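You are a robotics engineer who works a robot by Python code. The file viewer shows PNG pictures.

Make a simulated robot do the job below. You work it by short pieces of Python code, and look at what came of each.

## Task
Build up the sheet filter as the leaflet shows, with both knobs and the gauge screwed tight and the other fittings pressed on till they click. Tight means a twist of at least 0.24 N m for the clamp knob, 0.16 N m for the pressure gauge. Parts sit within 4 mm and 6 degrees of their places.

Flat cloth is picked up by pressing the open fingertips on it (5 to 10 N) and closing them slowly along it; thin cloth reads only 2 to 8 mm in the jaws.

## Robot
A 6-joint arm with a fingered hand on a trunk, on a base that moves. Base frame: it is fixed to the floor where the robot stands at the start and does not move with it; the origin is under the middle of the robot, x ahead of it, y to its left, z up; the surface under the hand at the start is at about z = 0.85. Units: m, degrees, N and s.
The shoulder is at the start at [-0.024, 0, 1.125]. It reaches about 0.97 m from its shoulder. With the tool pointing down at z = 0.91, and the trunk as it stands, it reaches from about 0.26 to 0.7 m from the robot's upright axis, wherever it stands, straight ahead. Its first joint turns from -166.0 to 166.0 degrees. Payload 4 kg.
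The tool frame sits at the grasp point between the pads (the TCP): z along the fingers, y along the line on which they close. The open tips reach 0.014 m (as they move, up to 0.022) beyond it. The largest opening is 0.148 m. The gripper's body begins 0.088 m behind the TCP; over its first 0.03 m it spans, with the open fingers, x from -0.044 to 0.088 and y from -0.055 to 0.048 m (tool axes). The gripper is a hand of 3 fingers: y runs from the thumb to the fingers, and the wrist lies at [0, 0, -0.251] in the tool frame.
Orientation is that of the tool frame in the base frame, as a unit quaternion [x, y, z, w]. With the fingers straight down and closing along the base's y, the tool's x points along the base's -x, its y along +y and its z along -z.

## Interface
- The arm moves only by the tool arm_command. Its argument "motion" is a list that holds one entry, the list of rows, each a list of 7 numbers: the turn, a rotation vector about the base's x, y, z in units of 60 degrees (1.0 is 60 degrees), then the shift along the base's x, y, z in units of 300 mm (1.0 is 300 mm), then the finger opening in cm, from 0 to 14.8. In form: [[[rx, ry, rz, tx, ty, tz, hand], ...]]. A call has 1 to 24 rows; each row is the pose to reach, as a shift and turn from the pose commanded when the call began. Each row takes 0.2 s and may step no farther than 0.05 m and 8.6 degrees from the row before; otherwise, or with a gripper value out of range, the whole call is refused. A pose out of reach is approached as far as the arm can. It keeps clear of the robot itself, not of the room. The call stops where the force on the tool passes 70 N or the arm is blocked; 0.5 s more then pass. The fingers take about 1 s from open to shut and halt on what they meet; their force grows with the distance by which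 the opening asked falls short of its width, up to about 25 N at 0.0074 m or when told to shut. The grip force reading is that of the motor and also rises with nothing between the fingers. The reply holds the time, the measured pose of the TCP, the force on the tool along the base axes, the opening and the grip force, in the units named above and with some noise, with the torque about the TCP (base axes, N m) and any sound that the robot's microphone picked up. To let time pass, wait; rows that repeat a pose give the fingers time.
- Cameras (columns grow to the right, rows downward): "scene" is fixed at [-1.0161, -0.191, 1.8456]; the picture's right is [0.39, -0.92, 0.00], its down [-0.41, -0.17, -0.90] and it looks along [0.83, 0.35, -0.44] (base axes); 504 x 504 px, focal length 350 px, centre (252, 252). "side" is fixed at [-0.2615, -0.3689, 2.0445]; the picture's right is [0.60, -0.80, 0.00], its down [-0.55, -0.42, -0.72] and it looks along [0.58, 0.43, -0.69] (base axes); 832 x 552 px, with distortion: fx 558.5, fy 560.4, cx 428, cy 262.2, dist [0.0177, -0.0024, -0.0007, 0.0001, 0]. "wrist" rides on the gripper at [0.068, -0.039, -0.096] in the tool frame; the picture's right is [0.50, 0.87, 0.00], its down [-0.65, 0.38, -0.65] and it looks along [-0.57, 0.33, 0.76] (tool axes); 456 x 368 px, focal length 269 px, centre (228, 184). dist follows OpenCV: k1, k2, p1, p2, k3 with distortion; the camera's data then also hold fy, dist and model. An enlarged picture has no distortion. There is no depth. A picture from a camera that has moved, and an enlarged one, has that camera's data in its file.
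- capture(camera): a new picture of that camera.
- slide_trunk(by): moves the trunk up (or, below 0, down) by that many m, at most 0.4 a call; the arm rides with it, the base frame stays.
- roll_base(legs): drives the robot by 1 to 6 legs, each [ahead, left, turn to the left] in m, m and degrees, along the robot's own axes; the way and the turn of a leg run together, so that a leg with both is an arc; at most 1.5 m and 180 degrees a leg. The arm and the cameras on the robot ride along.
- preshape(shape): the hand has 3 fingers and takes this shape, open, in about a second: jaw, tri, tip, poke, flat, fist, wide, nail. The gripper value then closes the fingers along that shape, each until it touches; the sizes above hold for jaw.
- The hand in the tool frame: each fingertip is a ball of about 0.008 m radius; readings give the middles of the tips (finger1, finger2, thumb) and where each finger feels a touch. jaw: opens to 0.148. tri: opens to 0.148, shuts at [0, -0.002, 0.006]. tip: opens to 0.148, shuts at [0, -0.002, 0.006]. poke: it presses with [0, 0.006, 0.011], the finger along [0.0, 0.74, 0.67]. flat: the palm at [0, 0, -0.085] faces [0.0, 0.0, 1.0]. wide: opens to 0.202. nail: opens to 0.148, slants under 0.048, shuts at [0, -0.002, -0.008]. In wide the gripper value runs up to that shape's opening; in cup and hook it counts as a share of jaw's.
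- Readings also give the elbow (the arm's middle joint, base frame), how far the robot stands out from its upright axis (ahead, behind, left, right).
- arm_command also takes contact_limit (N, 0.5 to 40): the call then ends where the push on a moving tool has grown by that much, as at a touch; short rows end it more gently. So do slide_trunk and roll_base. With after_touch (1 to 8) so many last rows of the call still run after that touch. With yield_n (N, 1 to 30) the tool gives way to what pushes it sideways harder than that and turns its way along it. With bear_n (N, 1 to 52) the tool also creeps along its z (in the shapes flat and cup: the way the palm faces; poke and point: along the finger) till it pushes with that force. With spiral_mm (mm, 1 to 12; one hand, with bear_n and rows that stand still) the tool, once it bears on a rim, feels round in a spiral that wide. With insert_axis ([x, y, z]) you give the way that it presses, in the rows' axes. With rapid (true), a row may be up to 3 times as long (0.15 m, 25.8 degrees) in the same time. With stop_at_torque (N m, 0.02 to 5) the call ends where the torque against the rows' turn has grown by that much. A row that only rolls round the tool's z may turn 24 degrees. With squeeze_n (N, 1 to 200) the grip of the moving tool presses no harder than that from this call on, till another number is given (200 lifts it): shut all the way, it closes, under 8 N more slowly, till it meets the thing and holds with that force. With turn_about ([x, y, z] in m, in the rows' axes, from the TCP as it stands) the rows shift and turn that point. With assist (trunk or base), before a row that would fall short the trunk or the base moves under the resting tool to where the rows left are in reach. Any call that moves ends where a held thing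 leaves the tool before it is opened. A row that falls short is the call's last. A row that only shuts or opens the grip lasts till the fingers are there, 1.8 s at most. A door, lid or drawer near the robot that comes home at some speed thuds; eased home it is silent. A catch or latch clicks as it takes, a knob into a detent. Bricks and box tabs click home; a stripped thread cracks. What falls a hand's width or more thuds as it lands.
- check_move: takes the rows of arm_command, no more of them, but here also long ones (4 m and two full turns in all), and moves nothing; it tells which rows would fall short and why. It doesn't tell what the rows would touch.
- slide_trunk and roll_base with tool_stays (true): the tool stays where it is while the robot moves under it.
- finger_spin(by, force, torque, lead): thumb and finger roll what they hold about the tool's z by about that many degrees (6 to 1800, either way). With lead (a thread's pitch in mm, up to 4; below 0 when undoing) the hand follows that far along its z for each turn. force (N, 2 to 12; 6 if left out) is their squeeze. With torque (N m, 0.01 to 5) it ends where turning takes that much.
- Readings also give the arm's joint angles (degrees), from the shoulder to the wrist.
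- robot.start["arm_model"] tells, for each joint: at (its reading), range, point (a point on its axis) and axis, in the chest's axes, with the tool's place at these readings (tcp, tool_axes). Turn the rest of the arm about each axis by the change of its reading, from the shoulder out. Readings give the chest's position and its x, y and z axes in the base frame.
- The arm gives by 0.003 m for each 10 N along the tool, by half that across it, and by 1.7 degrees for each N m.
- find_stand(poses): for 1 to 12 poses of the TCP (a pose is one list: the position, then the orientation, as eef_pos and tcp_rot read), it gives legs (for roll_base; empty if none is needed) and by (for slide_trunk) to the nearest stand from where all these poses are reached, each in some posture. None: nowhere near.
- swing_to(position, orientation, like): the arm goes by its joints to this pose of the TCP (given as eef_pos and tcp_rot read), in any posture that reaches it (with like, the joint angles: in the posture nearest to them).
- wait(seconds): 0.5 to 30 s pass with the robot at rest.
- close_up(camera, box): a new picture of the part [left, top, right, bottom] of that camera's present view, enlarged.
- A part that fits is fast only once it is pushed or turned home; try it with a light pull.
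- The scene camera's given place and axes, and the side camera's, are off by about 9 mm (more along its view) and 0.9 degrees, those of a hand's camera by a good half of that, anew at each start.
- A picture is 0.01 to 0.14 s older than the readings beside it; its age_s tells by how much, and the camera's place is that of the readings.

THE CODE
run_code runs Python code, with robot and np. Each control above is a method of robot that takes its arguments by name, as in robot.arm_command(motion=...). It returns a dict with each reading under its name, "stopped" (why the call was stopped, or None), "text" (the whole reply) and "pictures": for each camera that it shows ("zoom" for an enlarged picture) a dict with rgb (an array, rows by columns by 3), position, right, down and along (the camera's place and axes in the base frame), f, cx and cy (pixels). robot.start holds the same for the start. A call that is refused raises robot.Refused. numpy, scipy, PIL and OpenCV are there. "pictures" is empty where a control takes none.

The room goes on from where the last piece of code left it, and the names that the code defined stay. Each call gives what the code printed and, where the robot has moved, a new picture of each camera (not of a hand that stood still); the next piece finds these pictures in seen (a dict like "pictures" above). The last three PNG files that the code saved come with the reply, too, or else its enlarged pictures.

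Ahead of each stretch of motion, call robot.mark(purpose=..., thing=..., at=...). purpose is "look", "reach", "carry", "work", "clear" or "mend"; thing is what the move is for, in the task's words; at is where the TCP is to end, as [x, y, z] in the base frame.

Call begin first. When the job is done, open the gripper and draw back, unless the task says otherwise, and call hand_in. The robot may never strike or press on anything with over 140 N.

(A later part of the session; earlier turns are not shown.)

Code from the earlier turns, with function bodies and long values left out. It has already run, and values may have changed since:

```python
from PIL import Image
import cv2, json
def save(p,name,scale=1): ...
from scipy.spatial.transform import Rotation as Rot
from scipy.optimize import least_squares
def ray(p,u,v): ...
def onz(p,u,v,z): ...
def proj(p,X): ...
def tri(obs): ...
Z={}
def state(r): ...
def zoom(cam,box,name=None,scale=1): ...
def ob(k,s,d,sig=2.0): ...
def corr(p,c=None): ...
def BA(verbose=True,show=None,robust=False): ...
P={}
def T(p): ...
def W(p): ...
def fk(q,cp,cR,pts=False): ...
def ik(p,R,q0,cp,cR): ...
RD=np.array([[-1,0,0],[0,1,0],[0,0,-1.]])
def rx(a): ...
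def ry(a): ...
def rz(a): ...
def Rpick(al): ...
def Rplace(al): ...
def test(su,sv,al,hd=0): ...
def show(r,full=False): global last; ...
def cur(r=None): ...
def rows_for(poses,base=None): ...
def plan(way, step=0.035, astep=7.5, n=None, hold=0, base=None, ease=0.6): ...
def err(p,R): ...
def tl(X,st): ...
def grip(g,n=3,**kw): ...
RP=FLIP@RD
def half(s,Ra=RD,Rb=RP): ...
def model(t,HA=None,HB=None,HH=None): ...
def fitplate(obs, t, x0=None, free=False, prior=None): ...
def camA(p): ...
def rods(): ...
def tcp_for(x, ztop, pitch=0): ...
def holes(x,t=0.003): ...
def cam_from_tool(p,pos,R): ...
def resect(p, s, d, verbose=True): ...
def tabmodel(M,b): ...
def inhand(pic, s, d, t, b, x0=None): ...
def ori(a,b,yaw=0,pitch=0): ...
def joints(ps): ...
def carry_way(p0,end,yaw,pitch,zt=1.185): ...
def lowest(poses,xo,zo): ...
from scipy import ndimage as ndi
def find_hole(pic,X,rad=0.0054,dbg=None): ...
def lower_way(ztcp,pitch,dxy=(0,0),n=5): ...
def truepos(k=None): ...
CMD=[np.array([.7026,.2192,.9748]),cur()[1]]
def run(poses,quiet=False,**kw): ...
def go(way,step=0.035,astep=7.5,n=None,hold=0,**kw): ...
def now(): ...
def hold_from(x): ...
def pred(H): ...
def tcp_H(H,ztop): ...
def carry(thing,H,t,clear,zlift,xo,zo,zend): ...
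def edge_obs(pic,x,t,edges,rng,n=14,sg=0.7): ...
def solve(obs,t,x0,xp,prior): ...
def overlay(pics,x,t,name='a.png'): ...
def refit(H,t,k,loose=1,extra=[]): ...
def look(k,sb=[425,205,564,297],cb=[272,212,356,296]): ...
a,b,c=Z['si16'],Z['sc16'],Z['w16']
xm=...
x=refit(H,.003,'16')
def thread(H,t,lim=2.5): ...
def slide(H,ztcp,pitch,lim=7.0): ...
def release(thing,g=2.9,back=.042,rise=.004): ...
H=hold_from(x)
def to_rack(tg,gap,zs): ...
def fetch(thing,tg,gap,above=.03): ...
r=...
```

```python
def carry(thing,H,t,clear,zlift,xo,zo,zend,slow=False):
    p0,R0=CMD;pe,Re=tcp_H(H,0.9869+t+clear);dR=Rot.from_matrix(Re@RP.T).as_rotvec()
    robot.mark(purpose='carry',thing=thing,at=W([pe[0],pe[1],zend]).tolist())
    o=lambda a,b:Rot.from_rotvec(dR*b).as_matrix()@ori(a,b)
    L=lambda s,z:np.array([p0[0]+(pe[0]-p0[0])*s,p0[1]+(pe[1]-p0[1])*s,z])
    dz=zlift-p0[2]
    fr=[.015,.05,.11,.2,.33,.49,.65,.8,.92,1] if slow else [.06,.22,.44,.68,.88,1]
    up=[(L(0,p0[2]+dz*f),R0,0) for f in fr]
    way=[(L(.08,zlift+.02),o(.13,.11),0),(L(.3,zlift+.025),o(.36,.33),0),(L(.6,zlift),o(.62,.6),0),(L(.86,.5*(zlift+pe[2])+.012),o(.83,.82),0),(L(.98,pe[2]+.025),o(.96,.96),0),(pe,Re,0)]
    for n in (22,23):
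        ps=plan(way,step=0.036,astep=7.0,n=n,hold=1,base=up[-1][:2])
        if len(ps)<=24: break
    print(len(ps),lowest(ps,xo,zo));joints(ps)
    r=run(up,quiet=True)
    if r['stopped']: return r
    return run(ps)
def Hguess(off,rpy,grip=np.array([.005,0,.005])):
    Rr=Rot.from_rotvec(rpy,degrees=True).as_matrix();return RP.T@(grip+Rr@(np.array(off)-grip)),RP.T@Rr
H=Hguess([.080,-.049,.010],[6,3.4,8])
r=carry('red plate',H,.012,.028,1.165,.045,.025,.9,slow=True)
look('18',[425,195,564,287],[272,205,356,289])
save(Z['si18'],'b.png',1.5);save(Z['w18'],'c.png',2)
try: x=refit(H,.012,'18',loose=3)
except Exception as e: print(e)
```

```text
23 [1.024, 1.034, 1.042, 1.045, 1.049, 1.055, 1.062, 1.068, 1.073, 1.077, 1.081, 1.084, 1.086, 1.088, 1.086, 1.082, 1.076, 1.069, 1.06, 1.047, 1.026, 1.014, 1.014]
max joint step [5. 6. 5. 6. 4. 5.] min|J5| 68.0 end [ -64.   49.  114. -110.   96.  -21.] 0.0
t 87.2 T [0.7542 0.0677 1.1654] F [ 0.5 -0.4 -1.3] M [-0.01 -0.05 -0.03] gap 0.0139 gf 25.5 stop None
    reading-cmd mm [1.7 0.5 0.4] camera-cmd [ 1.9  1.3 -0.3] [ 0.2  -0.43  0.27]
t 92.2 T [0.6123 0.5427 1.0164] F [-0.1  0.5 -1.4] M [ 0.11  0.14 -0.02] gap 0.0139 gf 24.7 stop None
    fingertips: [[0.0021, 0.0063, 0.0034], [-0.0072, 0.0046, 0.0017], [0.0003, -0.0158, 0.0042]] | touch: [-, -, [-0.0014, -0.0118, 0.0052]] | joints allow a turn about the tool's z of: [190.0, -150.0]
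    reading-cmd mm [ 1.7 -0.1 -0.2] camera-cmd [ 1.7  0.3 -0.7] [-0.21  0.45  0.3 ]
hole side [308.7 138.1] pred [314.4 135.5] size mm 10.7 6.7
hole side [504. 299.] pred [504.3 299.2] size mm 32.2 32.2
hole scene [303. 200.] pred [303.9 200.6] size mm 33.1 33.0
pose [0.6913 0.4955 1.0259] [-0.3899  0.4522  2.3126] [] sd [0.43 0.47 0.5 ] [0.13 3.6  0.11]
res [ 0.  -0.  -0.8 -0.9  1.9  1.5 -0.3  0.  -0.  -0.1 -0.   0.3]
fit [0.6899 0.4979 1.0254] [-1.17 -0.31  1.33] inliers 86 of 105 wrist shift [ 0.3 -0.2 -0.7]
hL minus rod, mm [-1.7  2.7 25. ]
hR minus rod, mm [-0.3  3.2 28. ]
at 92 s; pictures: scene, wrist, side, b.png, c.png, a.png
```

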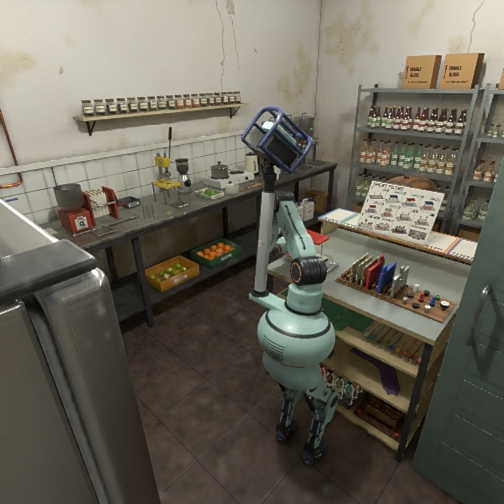

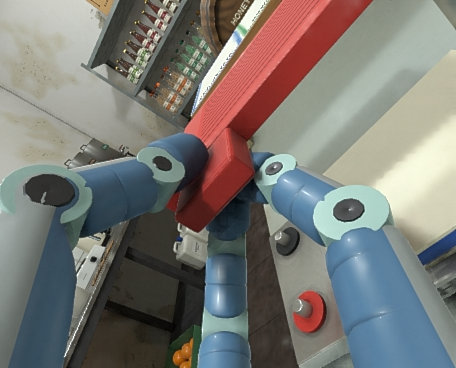

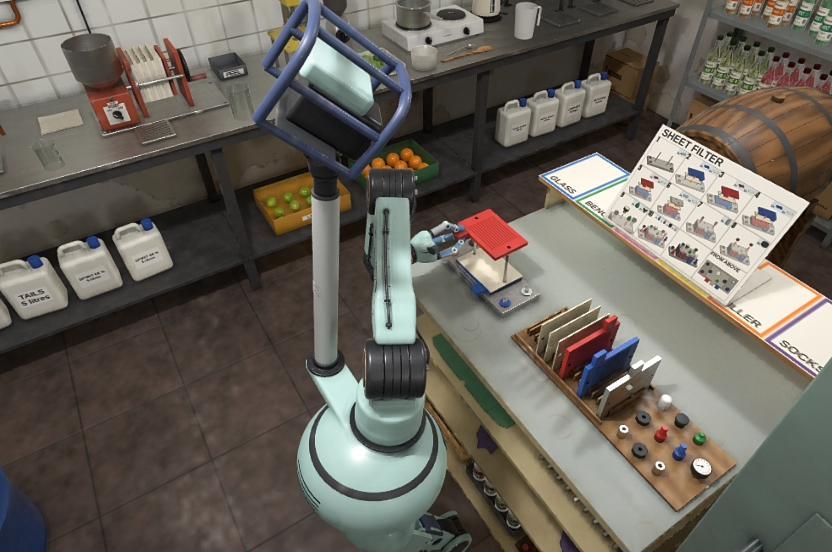

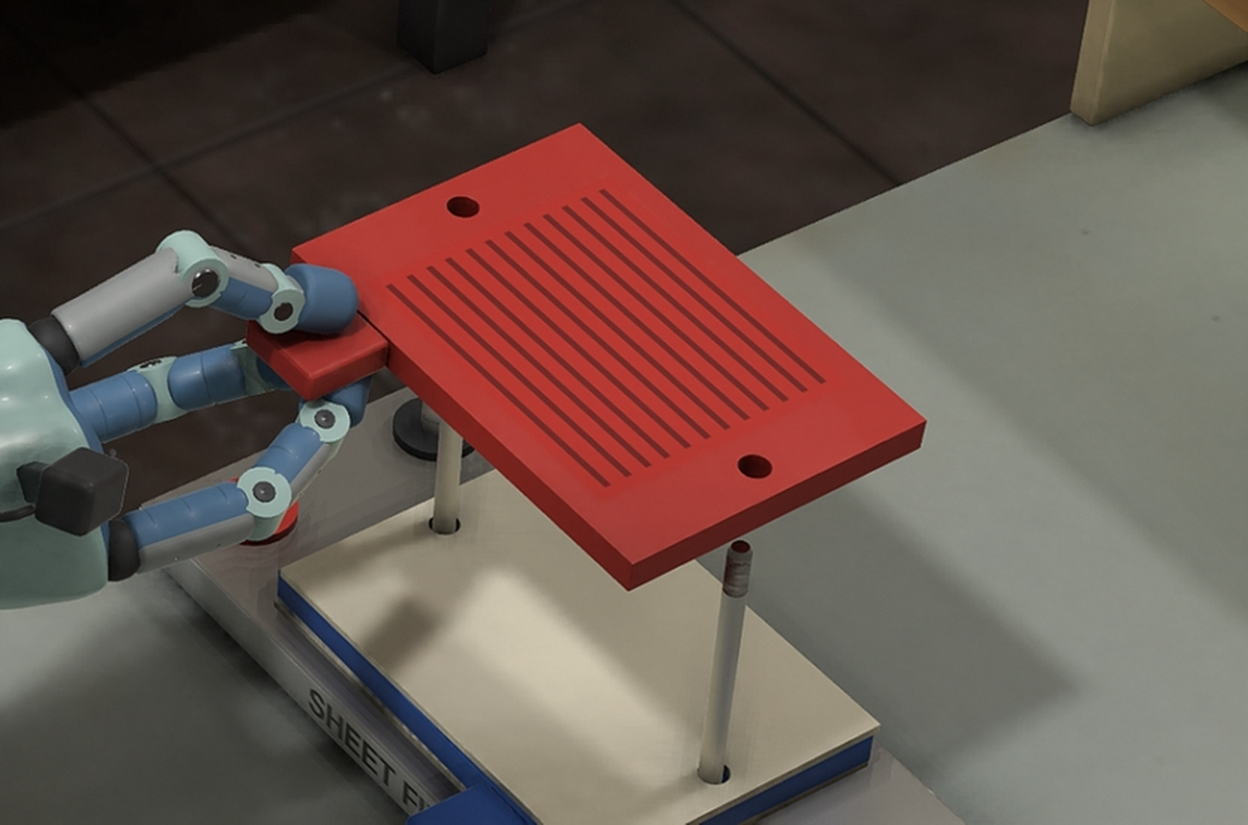

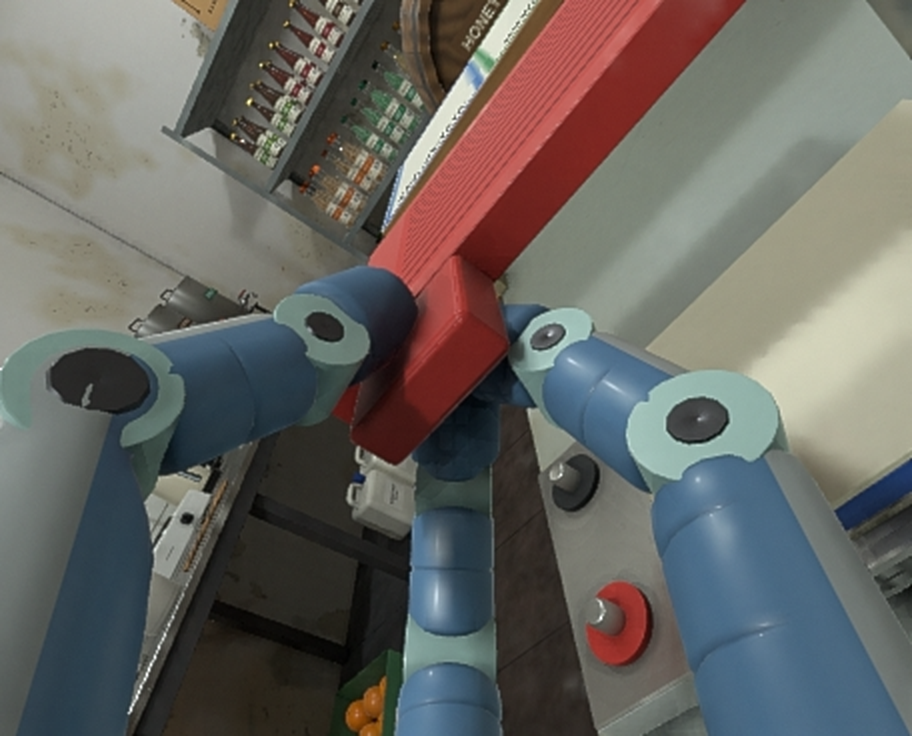

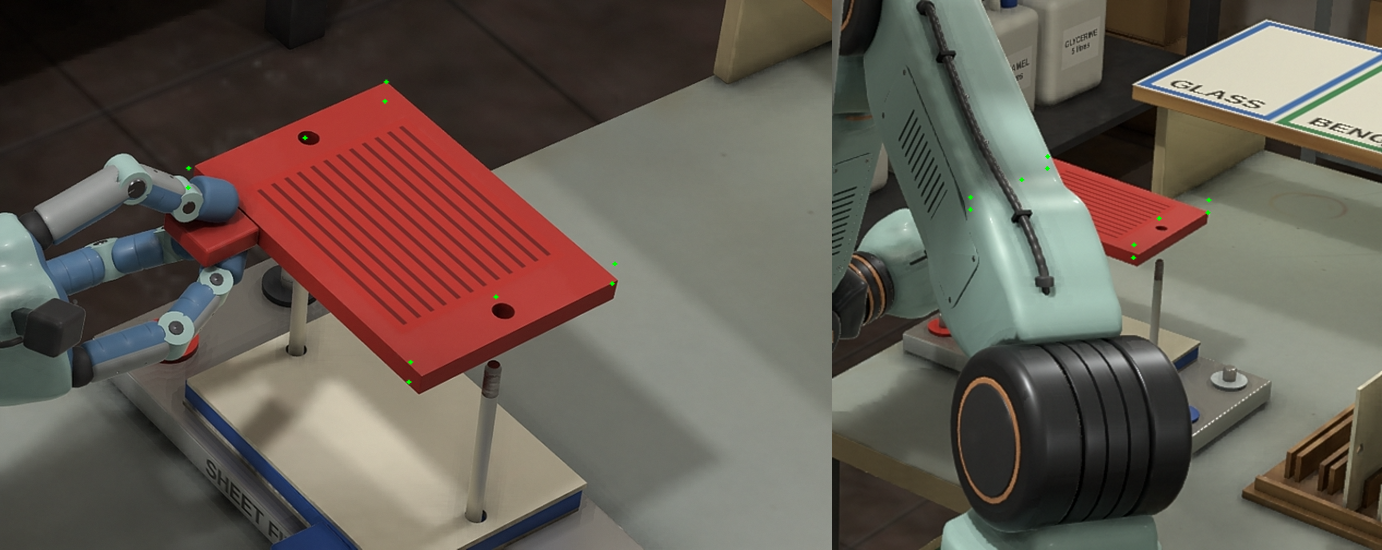

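```python
_find=find_hole
def find_hole(pic,X,rad=0.0053,wide=0.012):
    c=corr(pic);uv=proj(c,W(X))[0];dep=(W(X)-c['position'])@c['along'];rp=rad*c['f']/dep;asp=.65 if pic['cam']=='side' else .43
    n=int(rp*1.6)+1;yy,xx=np.mgrid[-n:n+1,-n:n+1];rr=np.hypot(xx,yy/asp)/rp
    ki=(rr<.85).astype(np.float32);ko=((rr>1.15)&(rr<1.55)).astype(np.float32);ki/=ki.sum();ko/=ko.sum()
    im=pic['rgb'].astype(np.float32);mi=cv2.filter2D(im,-1,ki);mo=cv2.filter2D(im,-1,ko);so=np.sqrt(np.maximum(cv2.filter2D(im*im,-1,ko)-mo*mo,0).sum(2))
    S=np.linalg.norm(mi-mo,axis=2)/(so+4);w=int(wide*c['f']/dep);u0,v0=int(uv[0])-w,int(uv[1])-w
    j,i=np.unravel_index(S[v0:v0+2*w,u0:u0+2*w].argmax(),(2*w,2*w));o,d=ray(c,u0+i+.5,v0+j+.5)
    return _find(pic,T(o+d*dep/(d@c['along'])))
x=refit(H,.012,'18',loose=3)
```

```text
hole side [308.6 138. ] pred [308.5 138.5] size mm 10.5 6.5
hole side [503.3 311.1] pred [502.5 311.5] size mm 10.4 7.0
hole scene [302.  209.2] pred [301.5 209.5] size mm 10.8 4.3
pose [0.6938 0.498  1.0192] [3.03   0.5025 2.7997] [] sd [0.43 0.47 0.5 ] [0.15 3.6  0.15]
res [-0.  -0.  -0.3 -0.3  0.8  0.4  0.1  0.5 -1.5  0.9  0.   0.4]
fit [0.6934 0.4976 1.0198] [2.96 1.51 2.88] inliers 148 of 151 wrist shift [ 0.1 -0.1 -1.8]
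hL minus rod, mm [-0.5  3.1 24.7]
hR minus rod, mm [ 4.8  4.  17.2]
at 92 s; pictures: a.png
```

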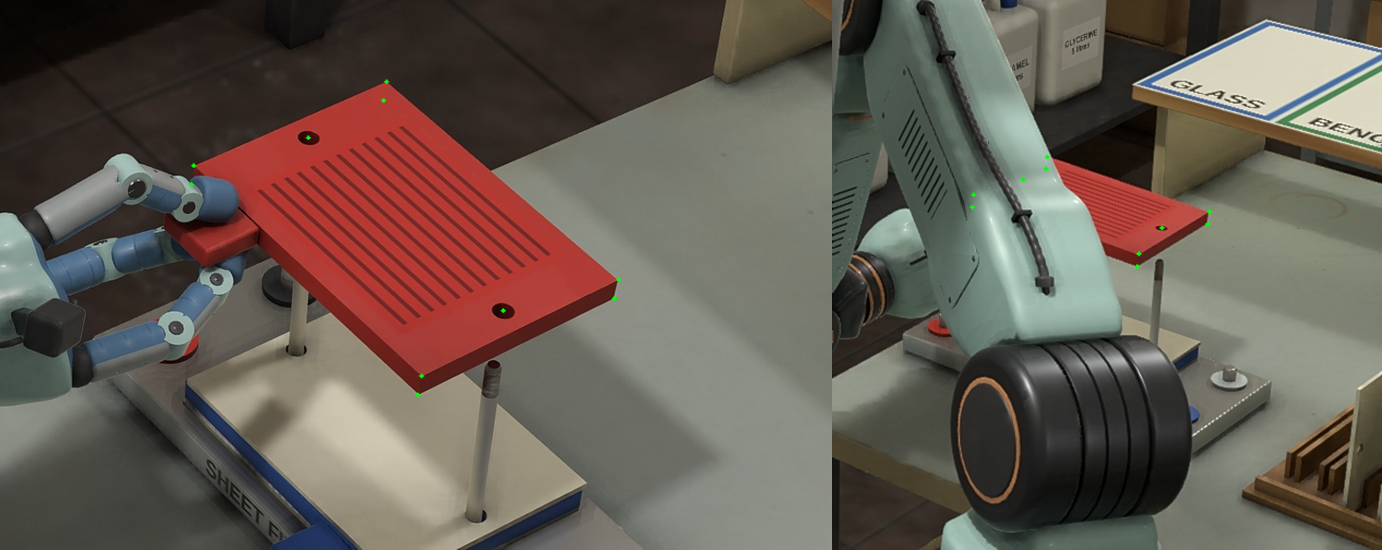

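```python
def hover(H,t,k,clear=.007):
    p,R=tcp_H(H,0.9869+t+clear)
    r=go([(p,R,0)],step=0.008,astep=1.5,hold=1,quiet=True)
    look(k);x=refit(H,t,k);return hold_from(x),x
def good(x,t):
    M=model(t);R=Rot.from_rotvec(x[3:6]).as_matrix()
    return max(np.linalg.norm((x[:3]+R@M[h+'b']-T(P[rd]))[:2]) for h,rd in(('hL','rodL'),('hR','rodR')))<.004
H=hold_from(x)
H,x=hover(H,.012,'19');HRED=H
if good(x,.012) and thread(H,.012,3.0):
    r=slide(H,.902,4.5)
p=zoom('side',[425,225,564,317],'c.png')
```

```text
t 93.4 T [0.6124 0.543  0.9972] F [ 0.5 -0.7 -2.3] M [0.04 0.13 0.02] gap 0.0139 gf 24.5 stop None
    reading-cmd mm [ 0.6  0.4 -0.5] camera-cmd [-0.2  0.3 -1.7] [-0.39  0.16  0.33]
hole side [309.4 109.7] pred [309.5 109.5] size mm 10.5 6.4
hole side [497.1 275.1] pred [496.5 275.5] size mm 10.5 6.8
hole scene [300.7 179.8] pred [300.5 179.5] size mm 10.5 4.4
pose [0.6922 0.4963 1.0043] [0.1001 0.163  1.038 ] [] sd [0.4  0.43 0.47] [0.11 1.2  0.11]
res [-0.  -0.  -0.4 -0.2  0.8  0.3  0.4  0.3 -0.4  0.4  0.  -0. ]
fit [0.6919 0.496  1.0048] [0.08 0.44 1.12] inliers 157 of 158 wrist shift [ 0.5 -0.5 -0.9]
hL minus rod, mm [0.4 1.1 6. ]
hR minus rod, mm [1.3 1.5 5.8]
t 95.2 T [0.6109 0.5412 0.9707] F [ 0.   0.4 -2.1] M [ 0.11  0.15 -0.01] gap 0.0139 gf 24.7 stop None
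    reading-cmd mm [-0.4 -1.   0.7] camera-cmd [-0.4 -0.2  0.8] [-0.19  0.24  0.31]
rodL [105. 100.  92.] [177.  64.  57.]
rodR [104.  98.  91.] [173.  59.  53.]
plate top ends at 0.9046
t 98.4 T [0.6112 0.5427 0.9035] F [-0.7 -0.9 -1.3] M [ 0.1   0.12 -0.03] gap 0.0139 gf 24.7 stop None
    reading-cmd mm [0.3 0.5 1.5] camera-cmd [ 1.5 -0.1 -0.5] [-0.43 -0.22 -0.07]
at 98 s; pictures: scene, wrist, side, a.png, b.png, c.png
```

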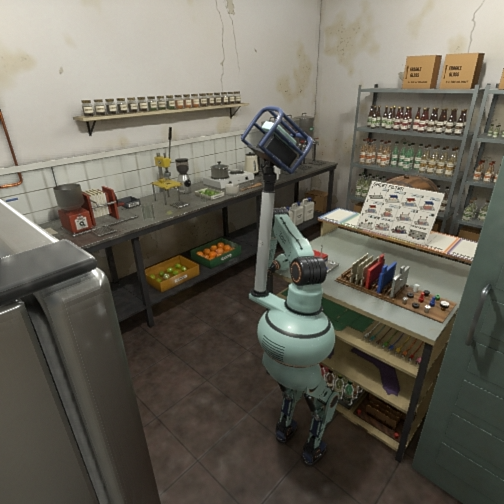

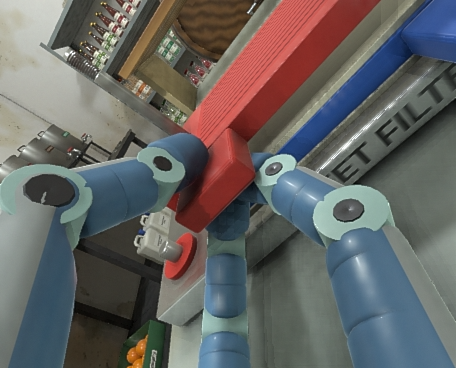

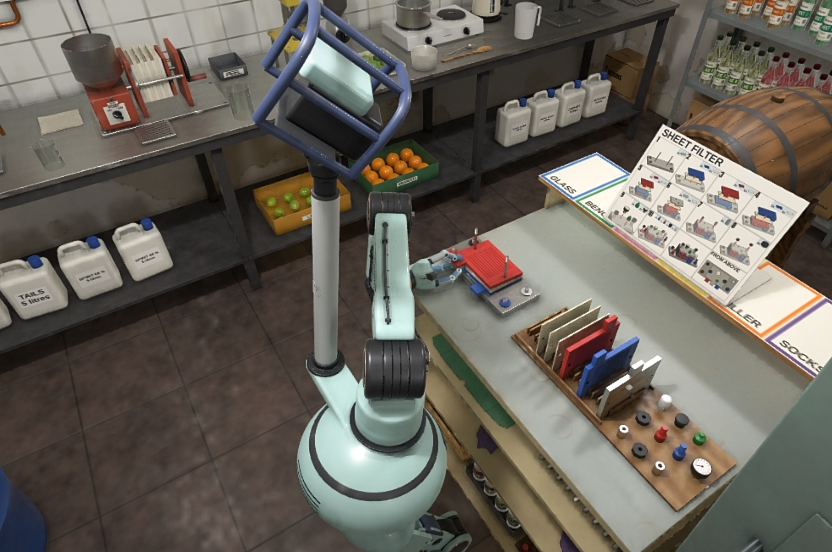

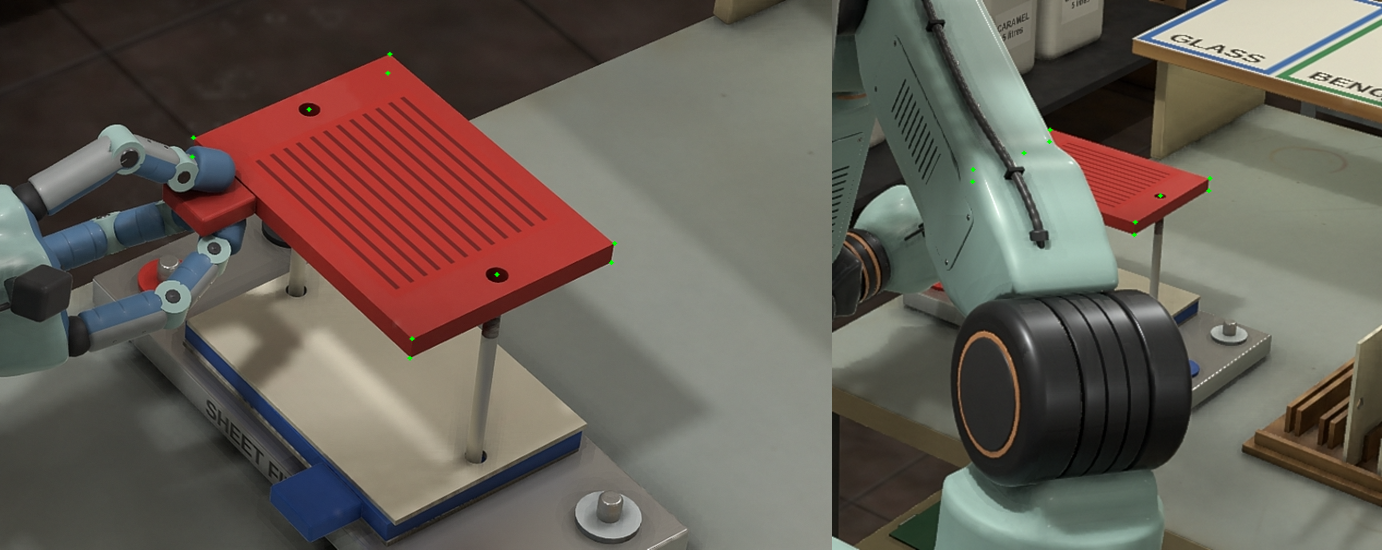

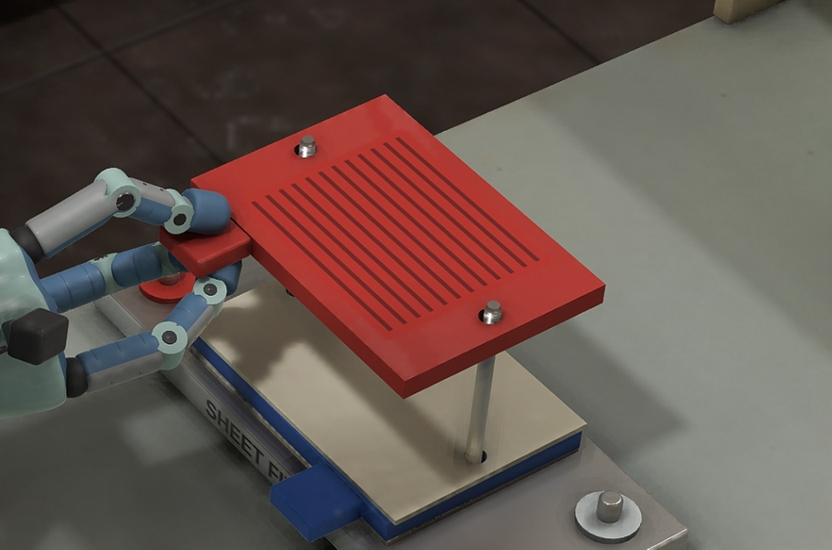

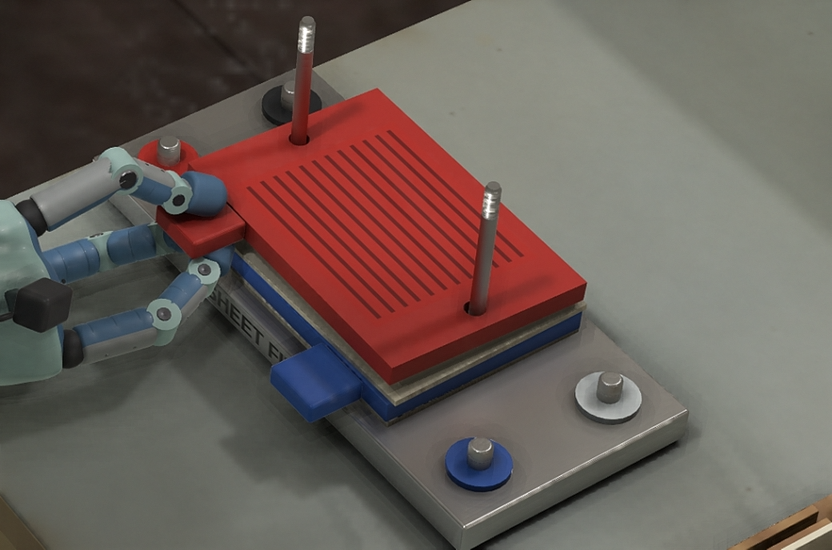

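```python
r=release('red plate')
p=zoom('side',[425,225,564,317],'c.png')
r=fetch('filter sheet',np.array([.7022,.1900,.9745]),2.1)
if not r['stopped']: r=grip(0)
```

```text
t 99.7 T [0.6116 0.542  0.9019] F [-1.7  0.2 -0.5] M [ 0.01  0.01 -0.01] gap 0.0343 gf 0.1 stop None
    mean force: [-0.55, 0.06, -0.87] | fingertips: [[0.0264, 0.013, 0.0061], [-0.018, 0.0117, 0.0053], [0.0004, -0.0227, 0.0057]] | touch: [-, [-0.016, 0.0076, 0.0111], -] | joints allow a turn about the tool's z of: [190.0, -150.0]
t 101.1 T [0.5684 0.5492 0.9048] F [-0.2  0.   0.4] M [-0.03 -0.   -0.03] gap 0.0295 gf 0.0 stop None
    reading-cmd mm [-1.   0.6 -1.2] camera-cmd [ 0.7  0.3 -1.8] [-0.18  0.11  0.08]
max joint step [7. 6. 3. 9. 4. 9.] min|J5| 50.0 end [ -2.  22.  98.  -0.  53. -88.] 0.0
t 105.2 T [0.7008 0.1906 1.0035] F [ 0.1 -0.3  0. ] M [-0.03 -0.01 -0.03] gap 0.0216 gf 0.0 stop None
    reading-cmd mm [-1.4  0.6 -1. ] camera-cmd [-1.2  1.4 -1.4] [ 0.02 -0.11  0.27]
t 106.9 T [0.7035 0.1915 0.9737] F [-0.2 -0.2 -0.3] M [ 0.01 -0.03  0.01] gap 0.0216 gf 0.2 stop None
    reading-cmd mm [ 1.3  1.5 -0.8] camera-cmd [ 0.9  2.1 -1.9] [-0.07 -0.25  0.27]
t 108.5 T [0.7035 0.1914 0.9738] F [ 0.  -0.1 -0.4] M [-0.02 -0.04  0.  ] gap 0.0026 gf 25.0 stop None
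    mean force: [-0.09, 0.08, -0.05] | fingertips: [[0.0056, 0.0046, 0.0049], [-0.0038, 0.0047, 0.0053], [0.0, -0.0091, 0.0047]] | touch: [-, -, [0.0001, -0.0053, 0.0053]] | joints allow a turn about the tool's z of: [260.0, -80.0]
at 109 s; pictures: scene, wrist, side, c.png
```

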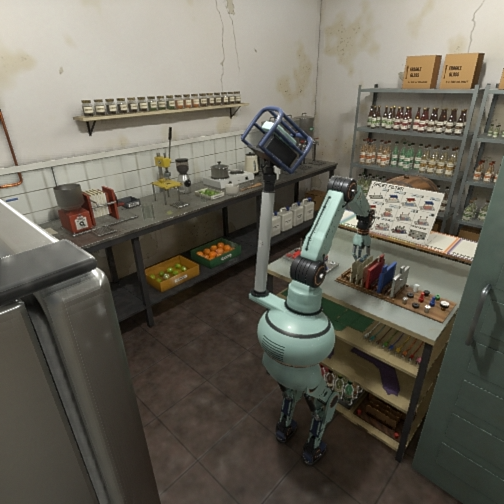

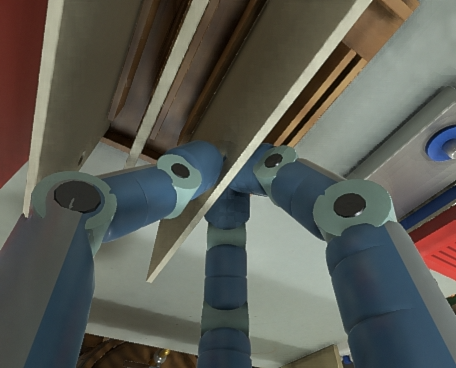

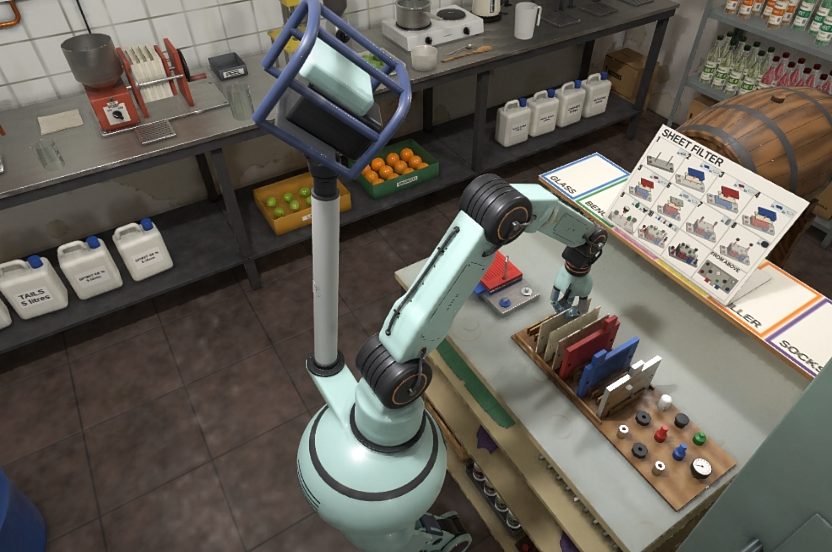

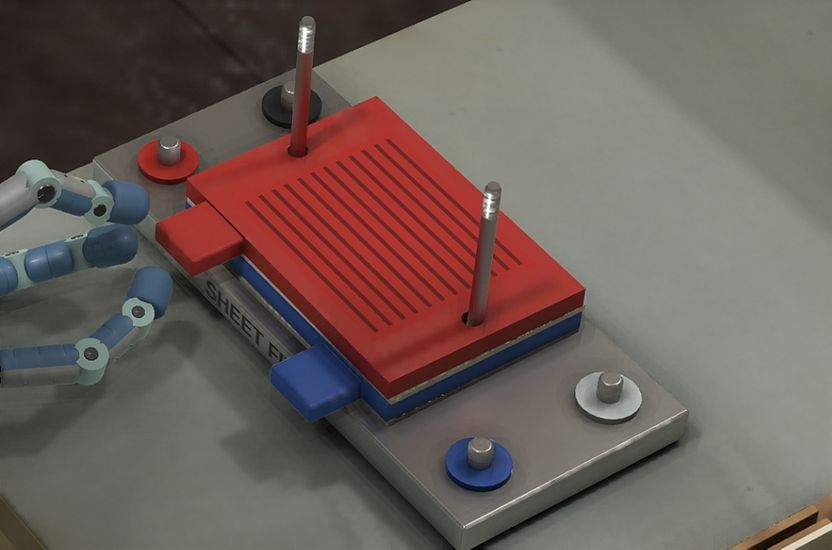

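```python
HS=(np.array([.002,-.0003,.059]),RP.T@Rot.from_rotvec([.5,1.7,.2],degrees=True).as_matrix())
def place_sheet(k,zend):
    global H,x
    H=HS
    r=carry('filter sheet',H,.003,.012,1.112,0,0,zend)
    if r['stopped']: return
    look(k);x=refit(H,.003,k,loose=1.5);H=hold_from(x)
    if not good(x,.003): print('far off');return
    if thread(H,.003):
        r=slide(H,zend,11.5)
        if not r['stopped']: r=release('filter sheet',1.6,.04,.006)
    p=zoom('side',[425,215,564,307],'b.png')
place_sheet('20',.927)
```

```text
23 [0.996, 1.006, 1.013, 1.016, 1.02, 1.024, 1.029, 1.033, 1.036, 1.037, 1.039, 1.04, 1.042, 1.043, 1.042, 1.041, 1.039, 1.037, 1.033, 1.026, 1.013, 0.999, 0.999]
max joint step [4. 6. 3. 7. 6. 6.] min|J5| 64.0 end [ -57.   47.  125. -124.   95.   -7.] 0.0
t 110.1 T [0.7009 0.1914 1.1133] F [ 1.1  0.5 -0.4] M [0.01 0.   0.02] gap 0.0026 gf 25.4 stop None
    reading-cmd mm [-1.3  1.4  1.3] camera-cmd [-0.6  2.1  1.1] [-0.07 -0.25  0.27]
t 115.1 T [0.6309 0.4975 0.9984] F [ 0.5  0.2 -0.4] M [0.01 0.   0.01] gap 0.0026 gf 24.6 stop None
    fingertips: [[0.0056, 0.0046, 0.0049], [-0.0038, 0.0047, 0.0053], [0.0, -0.0091, 0.0047]] | touch: [-, -, [-0.0005, -0.0055, 0.0053]] | joints allow a turn about the tool's z of: [180.0, -160.0]
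    reading-cmd mm [-1.   1.4 -1.4] camera-cmd [-1.   0.4 -1.1] [-0.26  0.05  0.17]
hole side [312.2 117.7] pred [312.5 118.5] size mm 10.5 6.3
hole side [496.8 276.9] pred [496.5 276.5] size mm 10.7 6.9
hole scene [301.  180.4] pred [300.5 180.5] size mm 10.7 4.4
pose [0.6926 0.4955 1.0016] [-1.847   0.0412  0.1642] [] sd [0.42 0.45 0.5 ] [0.11 1.8  0.11]
res [-0.  -0.  -0.2 -0.2  0.5  0.4  0.9 -0.1  0.4 -0.9 -0.  -0.3]
fit [0.6918 0.4946 1.0025] [-1.78 -0.67  0.2 ] inliers 83 of 85 wrist shift [ 0.2 -0.6 -0.3]
hL minus rod, mm [ 1.6 -0.4 10.4]
hR minus rod, mm [ 0.2  0.1 14.9]
t 117.0 T [0.6287 0.4957 0.977 ] F [-0.6 -0.7 -0.6] M [0.   0.   0.02] gap 0.0027 gf 24.8 stop stopped in row 6: the force on the tool changed by as much as was asked; the commanded pose now lies on the row's line, as far along as the tool got
    reading-cmd mm [-1.3 -0.9  0. ] camera-cmd [-1.2 -0.1  0.9] [-0.63  0.01 -0.05]
rodL [105. 100.  92.] [225. 217. 191.]
rodR [105. 101.  93.] [218. 209. 185.]
at 117 s; pictures: scene, wrist, side, a.png, b.png
```

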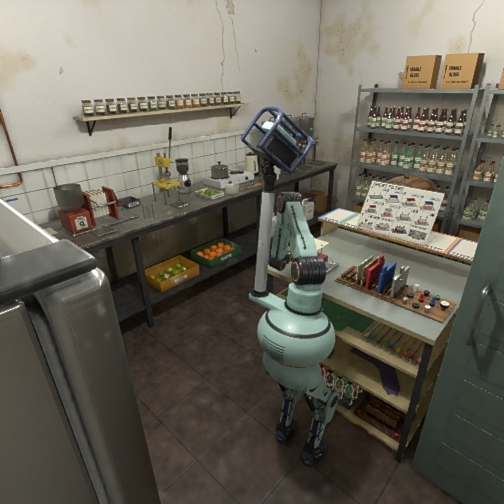

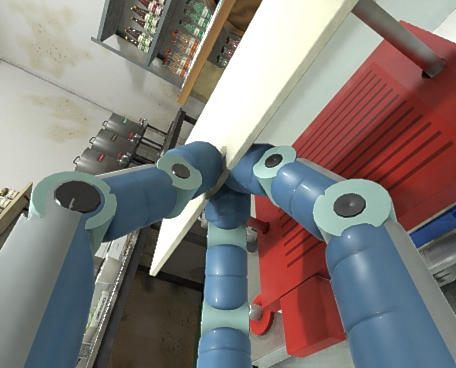

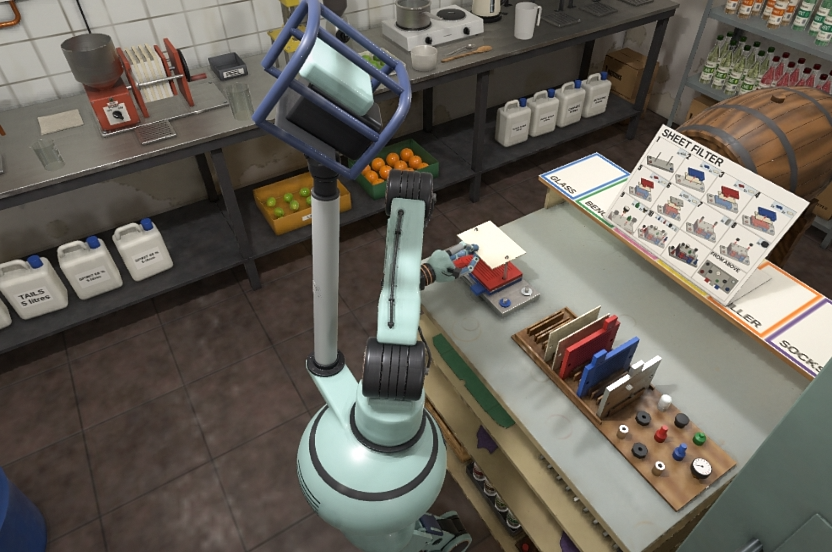

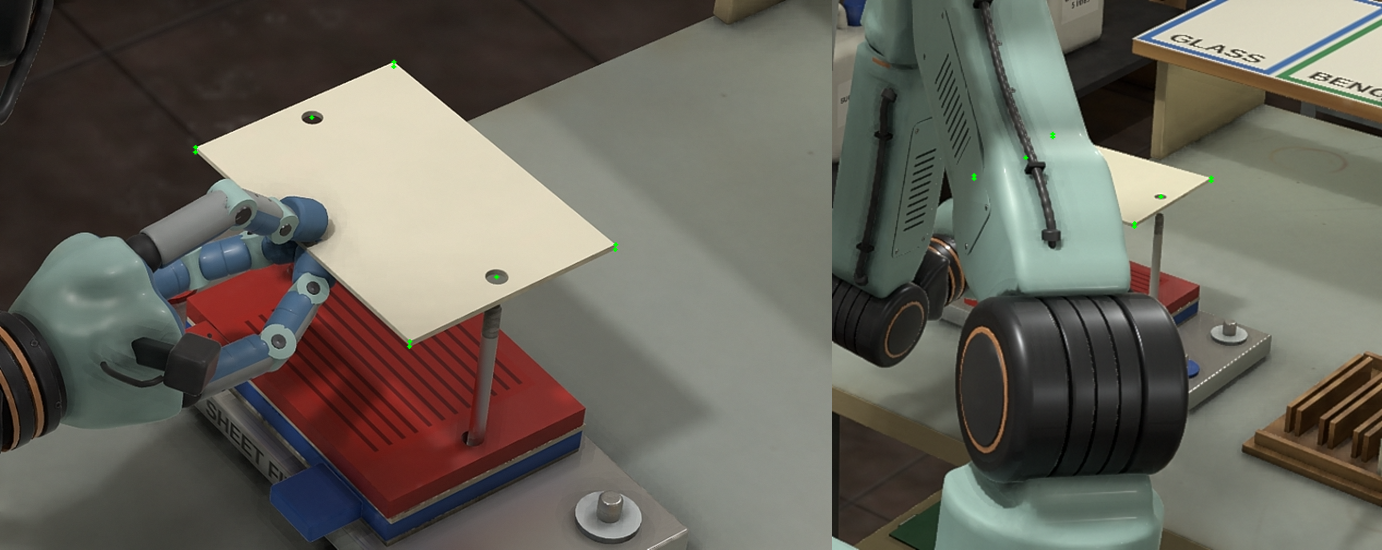

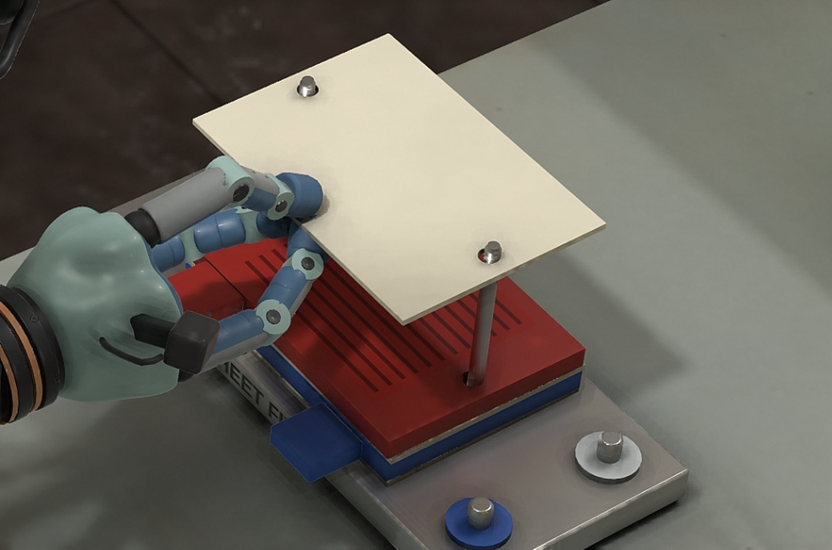

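```python
r=slide(H,.927,11.5)
if not r['stopped']:
    r=release('filter sheet',1.6,.04,.006)
    p=zoom('side',[425,215,564,307],'b.png')
    r=fetch('blue plate',np.array([.6545,.0365,.9945]),2.9,.034)
    if not r['stopped']: r=grip(0)
```

```text
plate top ends at 0.918
t 119.5 T [0.6301 0.4969 0.93  ] F [-2.4 -4.8  1.5] M [ 0.05 -0.13 -0.04] gap 0.0034 gf 25.2 stop None
    reading-cmd mm [-0.5  0.2  3. ] camera-cmd [-1.1  0.6  3.1] [-0.33 -0.27 -0.04]
t 121.9 T [0.6294 0.497  0.9303] F [ 0.6  0.  -0.2] M [-0.01 -0.   -0.02] gap 0.0162 gf 0.1 stop None
    mean force: [-0.42, -0.13, 0.01] | fingertips: [[0.0143, 0.0085, 0.0064], [-0.0141, 0.0081, 0.0063], [-0.0004, -0.0169, 0.0059]] | joints allow a turn about the tool's z of: [170.0, -160.0]
t 123.2 T [0.5895 0.4963 0.9331] F [-0.1 -0.  -0.9] M [ 0.   -0.01  0.01] gap 0.0155 gf 0.0 stop None
    reading-cmd mm [-1.1  0.5  0.1] camera-cmd [-1.2 -0.1  1.9] [-0.33 -0.27 -0.04]
max joint step [ 9.  6.  5. 11.  6. 13.] min|J5| 38.0 end [  17.   16.  103.    3.   53. -108.] 0.0
t 127.5 T [0.6562 0.0364 1.0305] F [-0.5  0.2 -0.3] M [-0.   -0.02  0.  ] gap 0.0283 gf 0.1 stop None
    reading-cmd mm [ 1.7 -0.1  2. ] camera-cmd [0.6 0.1 1.2] [ 0.02 -0.11  0.02]
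t 129.4 T [0.654  0.0366 0.9961] F [-0.2 -0.7  0.3] M [-0.02 -0.02  0.02] gap 0.0283 gf 0.0 stop None
    reading-cmd mm [-0.5  0.1  1.6] camera-cmd [-0.7  0.6  0. ] [-0.07 -0.25  0.02]
t 131.1 T [0.6542 0.0362 0.9956] F [ 0.5 -1.   0.4] M [-0.09 -0.    0.05] gap 0.0157 gf 25.6 stop None
    mean force: [-0.05, -0.45, 0.12] | fingertips: [[0.0064, 0.0078, 0.0018], [-0.0062, 0.0077, 0.0015], [0.0002, -0.0143, 0.0052]] | touch: [[0.0044, 0.0037, 0.0035], [-0.0037, 0.0035, 0.0026], [0.0001, -0.0104, 0.0045]] | joints allow a turn about the tool's z of: [280.0, -60.0]
at 131 s; pictures: scene, wrist, side, b.png
```

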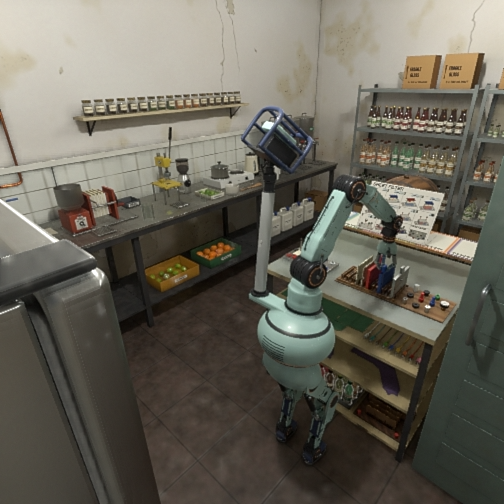

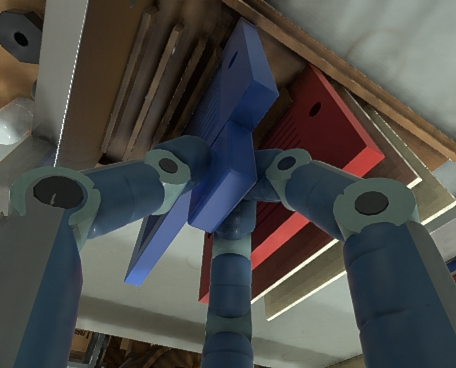

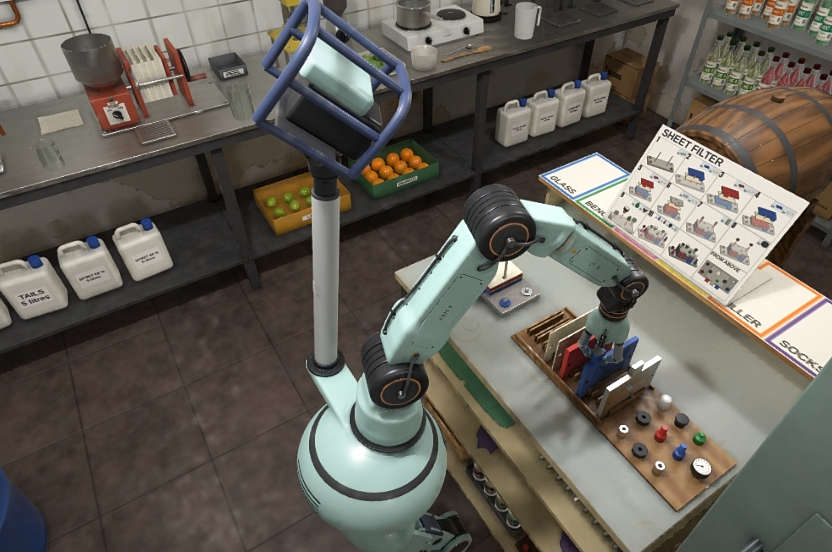

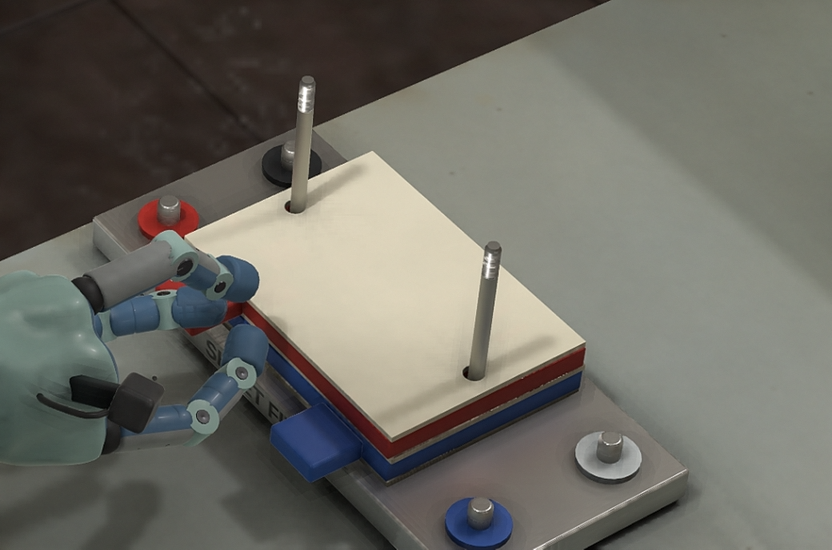

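```python
def place_plate(thing,k,H0,xo,zend,pitch,clear=.026):
    global H,x
    H=H0
    r=carry(thing,H,.012,clear,1.165,xo,.025,zend,slow=True)
    if r['stopped']: return
    look(k,[425,195,564,287],[272,205,356,289]);x=refit(H,.012,k,loose=3);H=hold_from(x)
    if np.abs(np.degrees(x[3:])).max()>7 or abs(x[2]-.9869-.012-clear)>.012: print('far off');return
    H,x=hover(H,.012,k+'b')
    if not good(x,.012): print('far off');return
    if thread(H,.012,3.5):
        r=slide(H,zend,pitch)
    p=zoom('side',[425,215,564,307],'b.png')
place_plate('blue plate','21',Hguess([.080,.049,.0085],[-6.5,3.6,-9.5]),-.045,.913,3.0)
```

```text
23 [1.024, 1.034, 1.041, 1.045, 1.048, 1.053, 1.058, 1.063, 1.066, 1.069, 1.071, 1.074, 1.076, 1.077, 1.075, 1.071, 1.066, 1.061, 1.053, 1.043, 1.025, 1.014, 1.014]
max joint step [ 5.  9.  4. 10. 10. 10.] min|J5| 53.0 end [ -50.   44.  140. -139.  104.    7.] 0.0
t 133.5 T [0.6532 0.0365 1.1653] F [ 0.9  0.  -1.7] M [0.05 0.07 0.02] gap 0.0148 gf 25.0 stop None
    reading-cmd mm [-1.3  0.   0.3] camera-cmd [-2.6  0.4  1.4] [-0.09 -0.13  0.02]
t 138.5 T [0.6113 0.4433 1.0166] F [ 0.4 -1.4 -2.5] M [-0.07  0.11  0.01] gap 0.0148 gf 25.1 stop None
    fingertips: [[0.0074, 0.0041, 0.0031], [-0.0045, 0.0065, 0.004], [-0.0001, -0.0156, 0.006]] | touch: [[0.0059, 0.0012, 0.0065], [-0.0053, 0.0024, 0.007], [-0.0004, -0.0116, 0.0044]] | joints allow a turn about the tool's z of: [160.0, -180.0]
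    reading-cmd mm [-0.6 -1.1  0.5] camera-cmd [-1.1  0.6 -1.9] [-0.12  0.28  0.41]
hole side [316.8 138. ] pred [316.5 138.5] size mm 10.4 6.4
hole side [503.2 306.4] pred [502.5 306.5] size mm 10.4 6.8
hole scene [303.7 204.2] pred [303.5 204.5] size mm 10.6 4.2
pose [0.693  0.4944 1.0237] [0.5608 0.2866 0.3073] [] sd [0.43 0.47 0.5 ] [0.11 3.6  0.11]
res [-0.   0.  -0.2 -0.2  0.5  0.4  0.5 -0.1 -0.   0.2  0.  -0.2]
fit [0.6927 0.4942 1.0242] [0.5  0.85 0.33] inliers 153 of 157 wrist shift [ 6.6 -0.  -1.6]
hL minus rod, mm [ 2.1 -0.6 25.9]
hR minus rod, mm [ 1.1 -0.2 24.6]
t 139.3 T [0.6102 0.4445 0.997 ] F [-0.  -0.8 -2.6] M [-0.11  0.15  0.01] gap 0.0148 gf 24.8 stop None
    reading-cmd mm [0.4 0.5 0.6] camera-cmd [-0.7  0.2  1.2] [-0.32 -0.12  0.08]
hole side [303.  108.9] pred [303.5 108.5] size mm 10.5 6.4
hole side [493.1 272.4] pred [493.5 272.5] size mm 10.4 6.9
hole scene [299.6 177.6] pred [299.5 177.5] size mm 10.4 4.3
pose [0.6887 0.496  1.0071] [-0.17   -0.1161  1.5621] [] sd [0.4  0.43 0.47] [0.11 1.2  0.11]
res [ 0.1  0.  -0.2 -0.3  0.4  0.5 -1.   0.4  0.3  0.1  0.   0.5]
fit [0.6885 0.4958 1.0076] [-0.21 -0.12  1.57] inliers 149 of 156 wrist shift [ 0.2  0.2 -1.1]
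hL minus rod, mm [-3.5  0.8  8.4]
hR minus rod, mm [-1.4  1.3  8.9]
t 141.1 T [0.6115 0.4452 0.9686] F [ 0.3 -0.1 -1.2] M [-0.07  0.16 -0.02] gap 0.0149 gf 24.8 stop None
    reading-cmd mm [ 0.1  0.7 -0. ] camera-cmd [-0.3 -0.  -0. ] [-0.19  0.09  0.22]
rodL [105. 100.  94.] [ 56.  91. 164.]
rodR [102.  99.  94.] [ 65.  95. 165.]
plate top ends at 0.9191
t 143.7 T [0.6111 0.4452 0.9131] F [ 0.1  0.6 -2.1] M [-0.05  0.12 -0.01] gap 0.0149 gf 25.4 stop None
    reading-cmd mm [0.1 0.7 0.1] camera-cmd [-0.5  0.9 -0.9] [-0.16 -0.39  0.01]
at 144 s; pictures: scene, wrist, side, a.png, b.png
```

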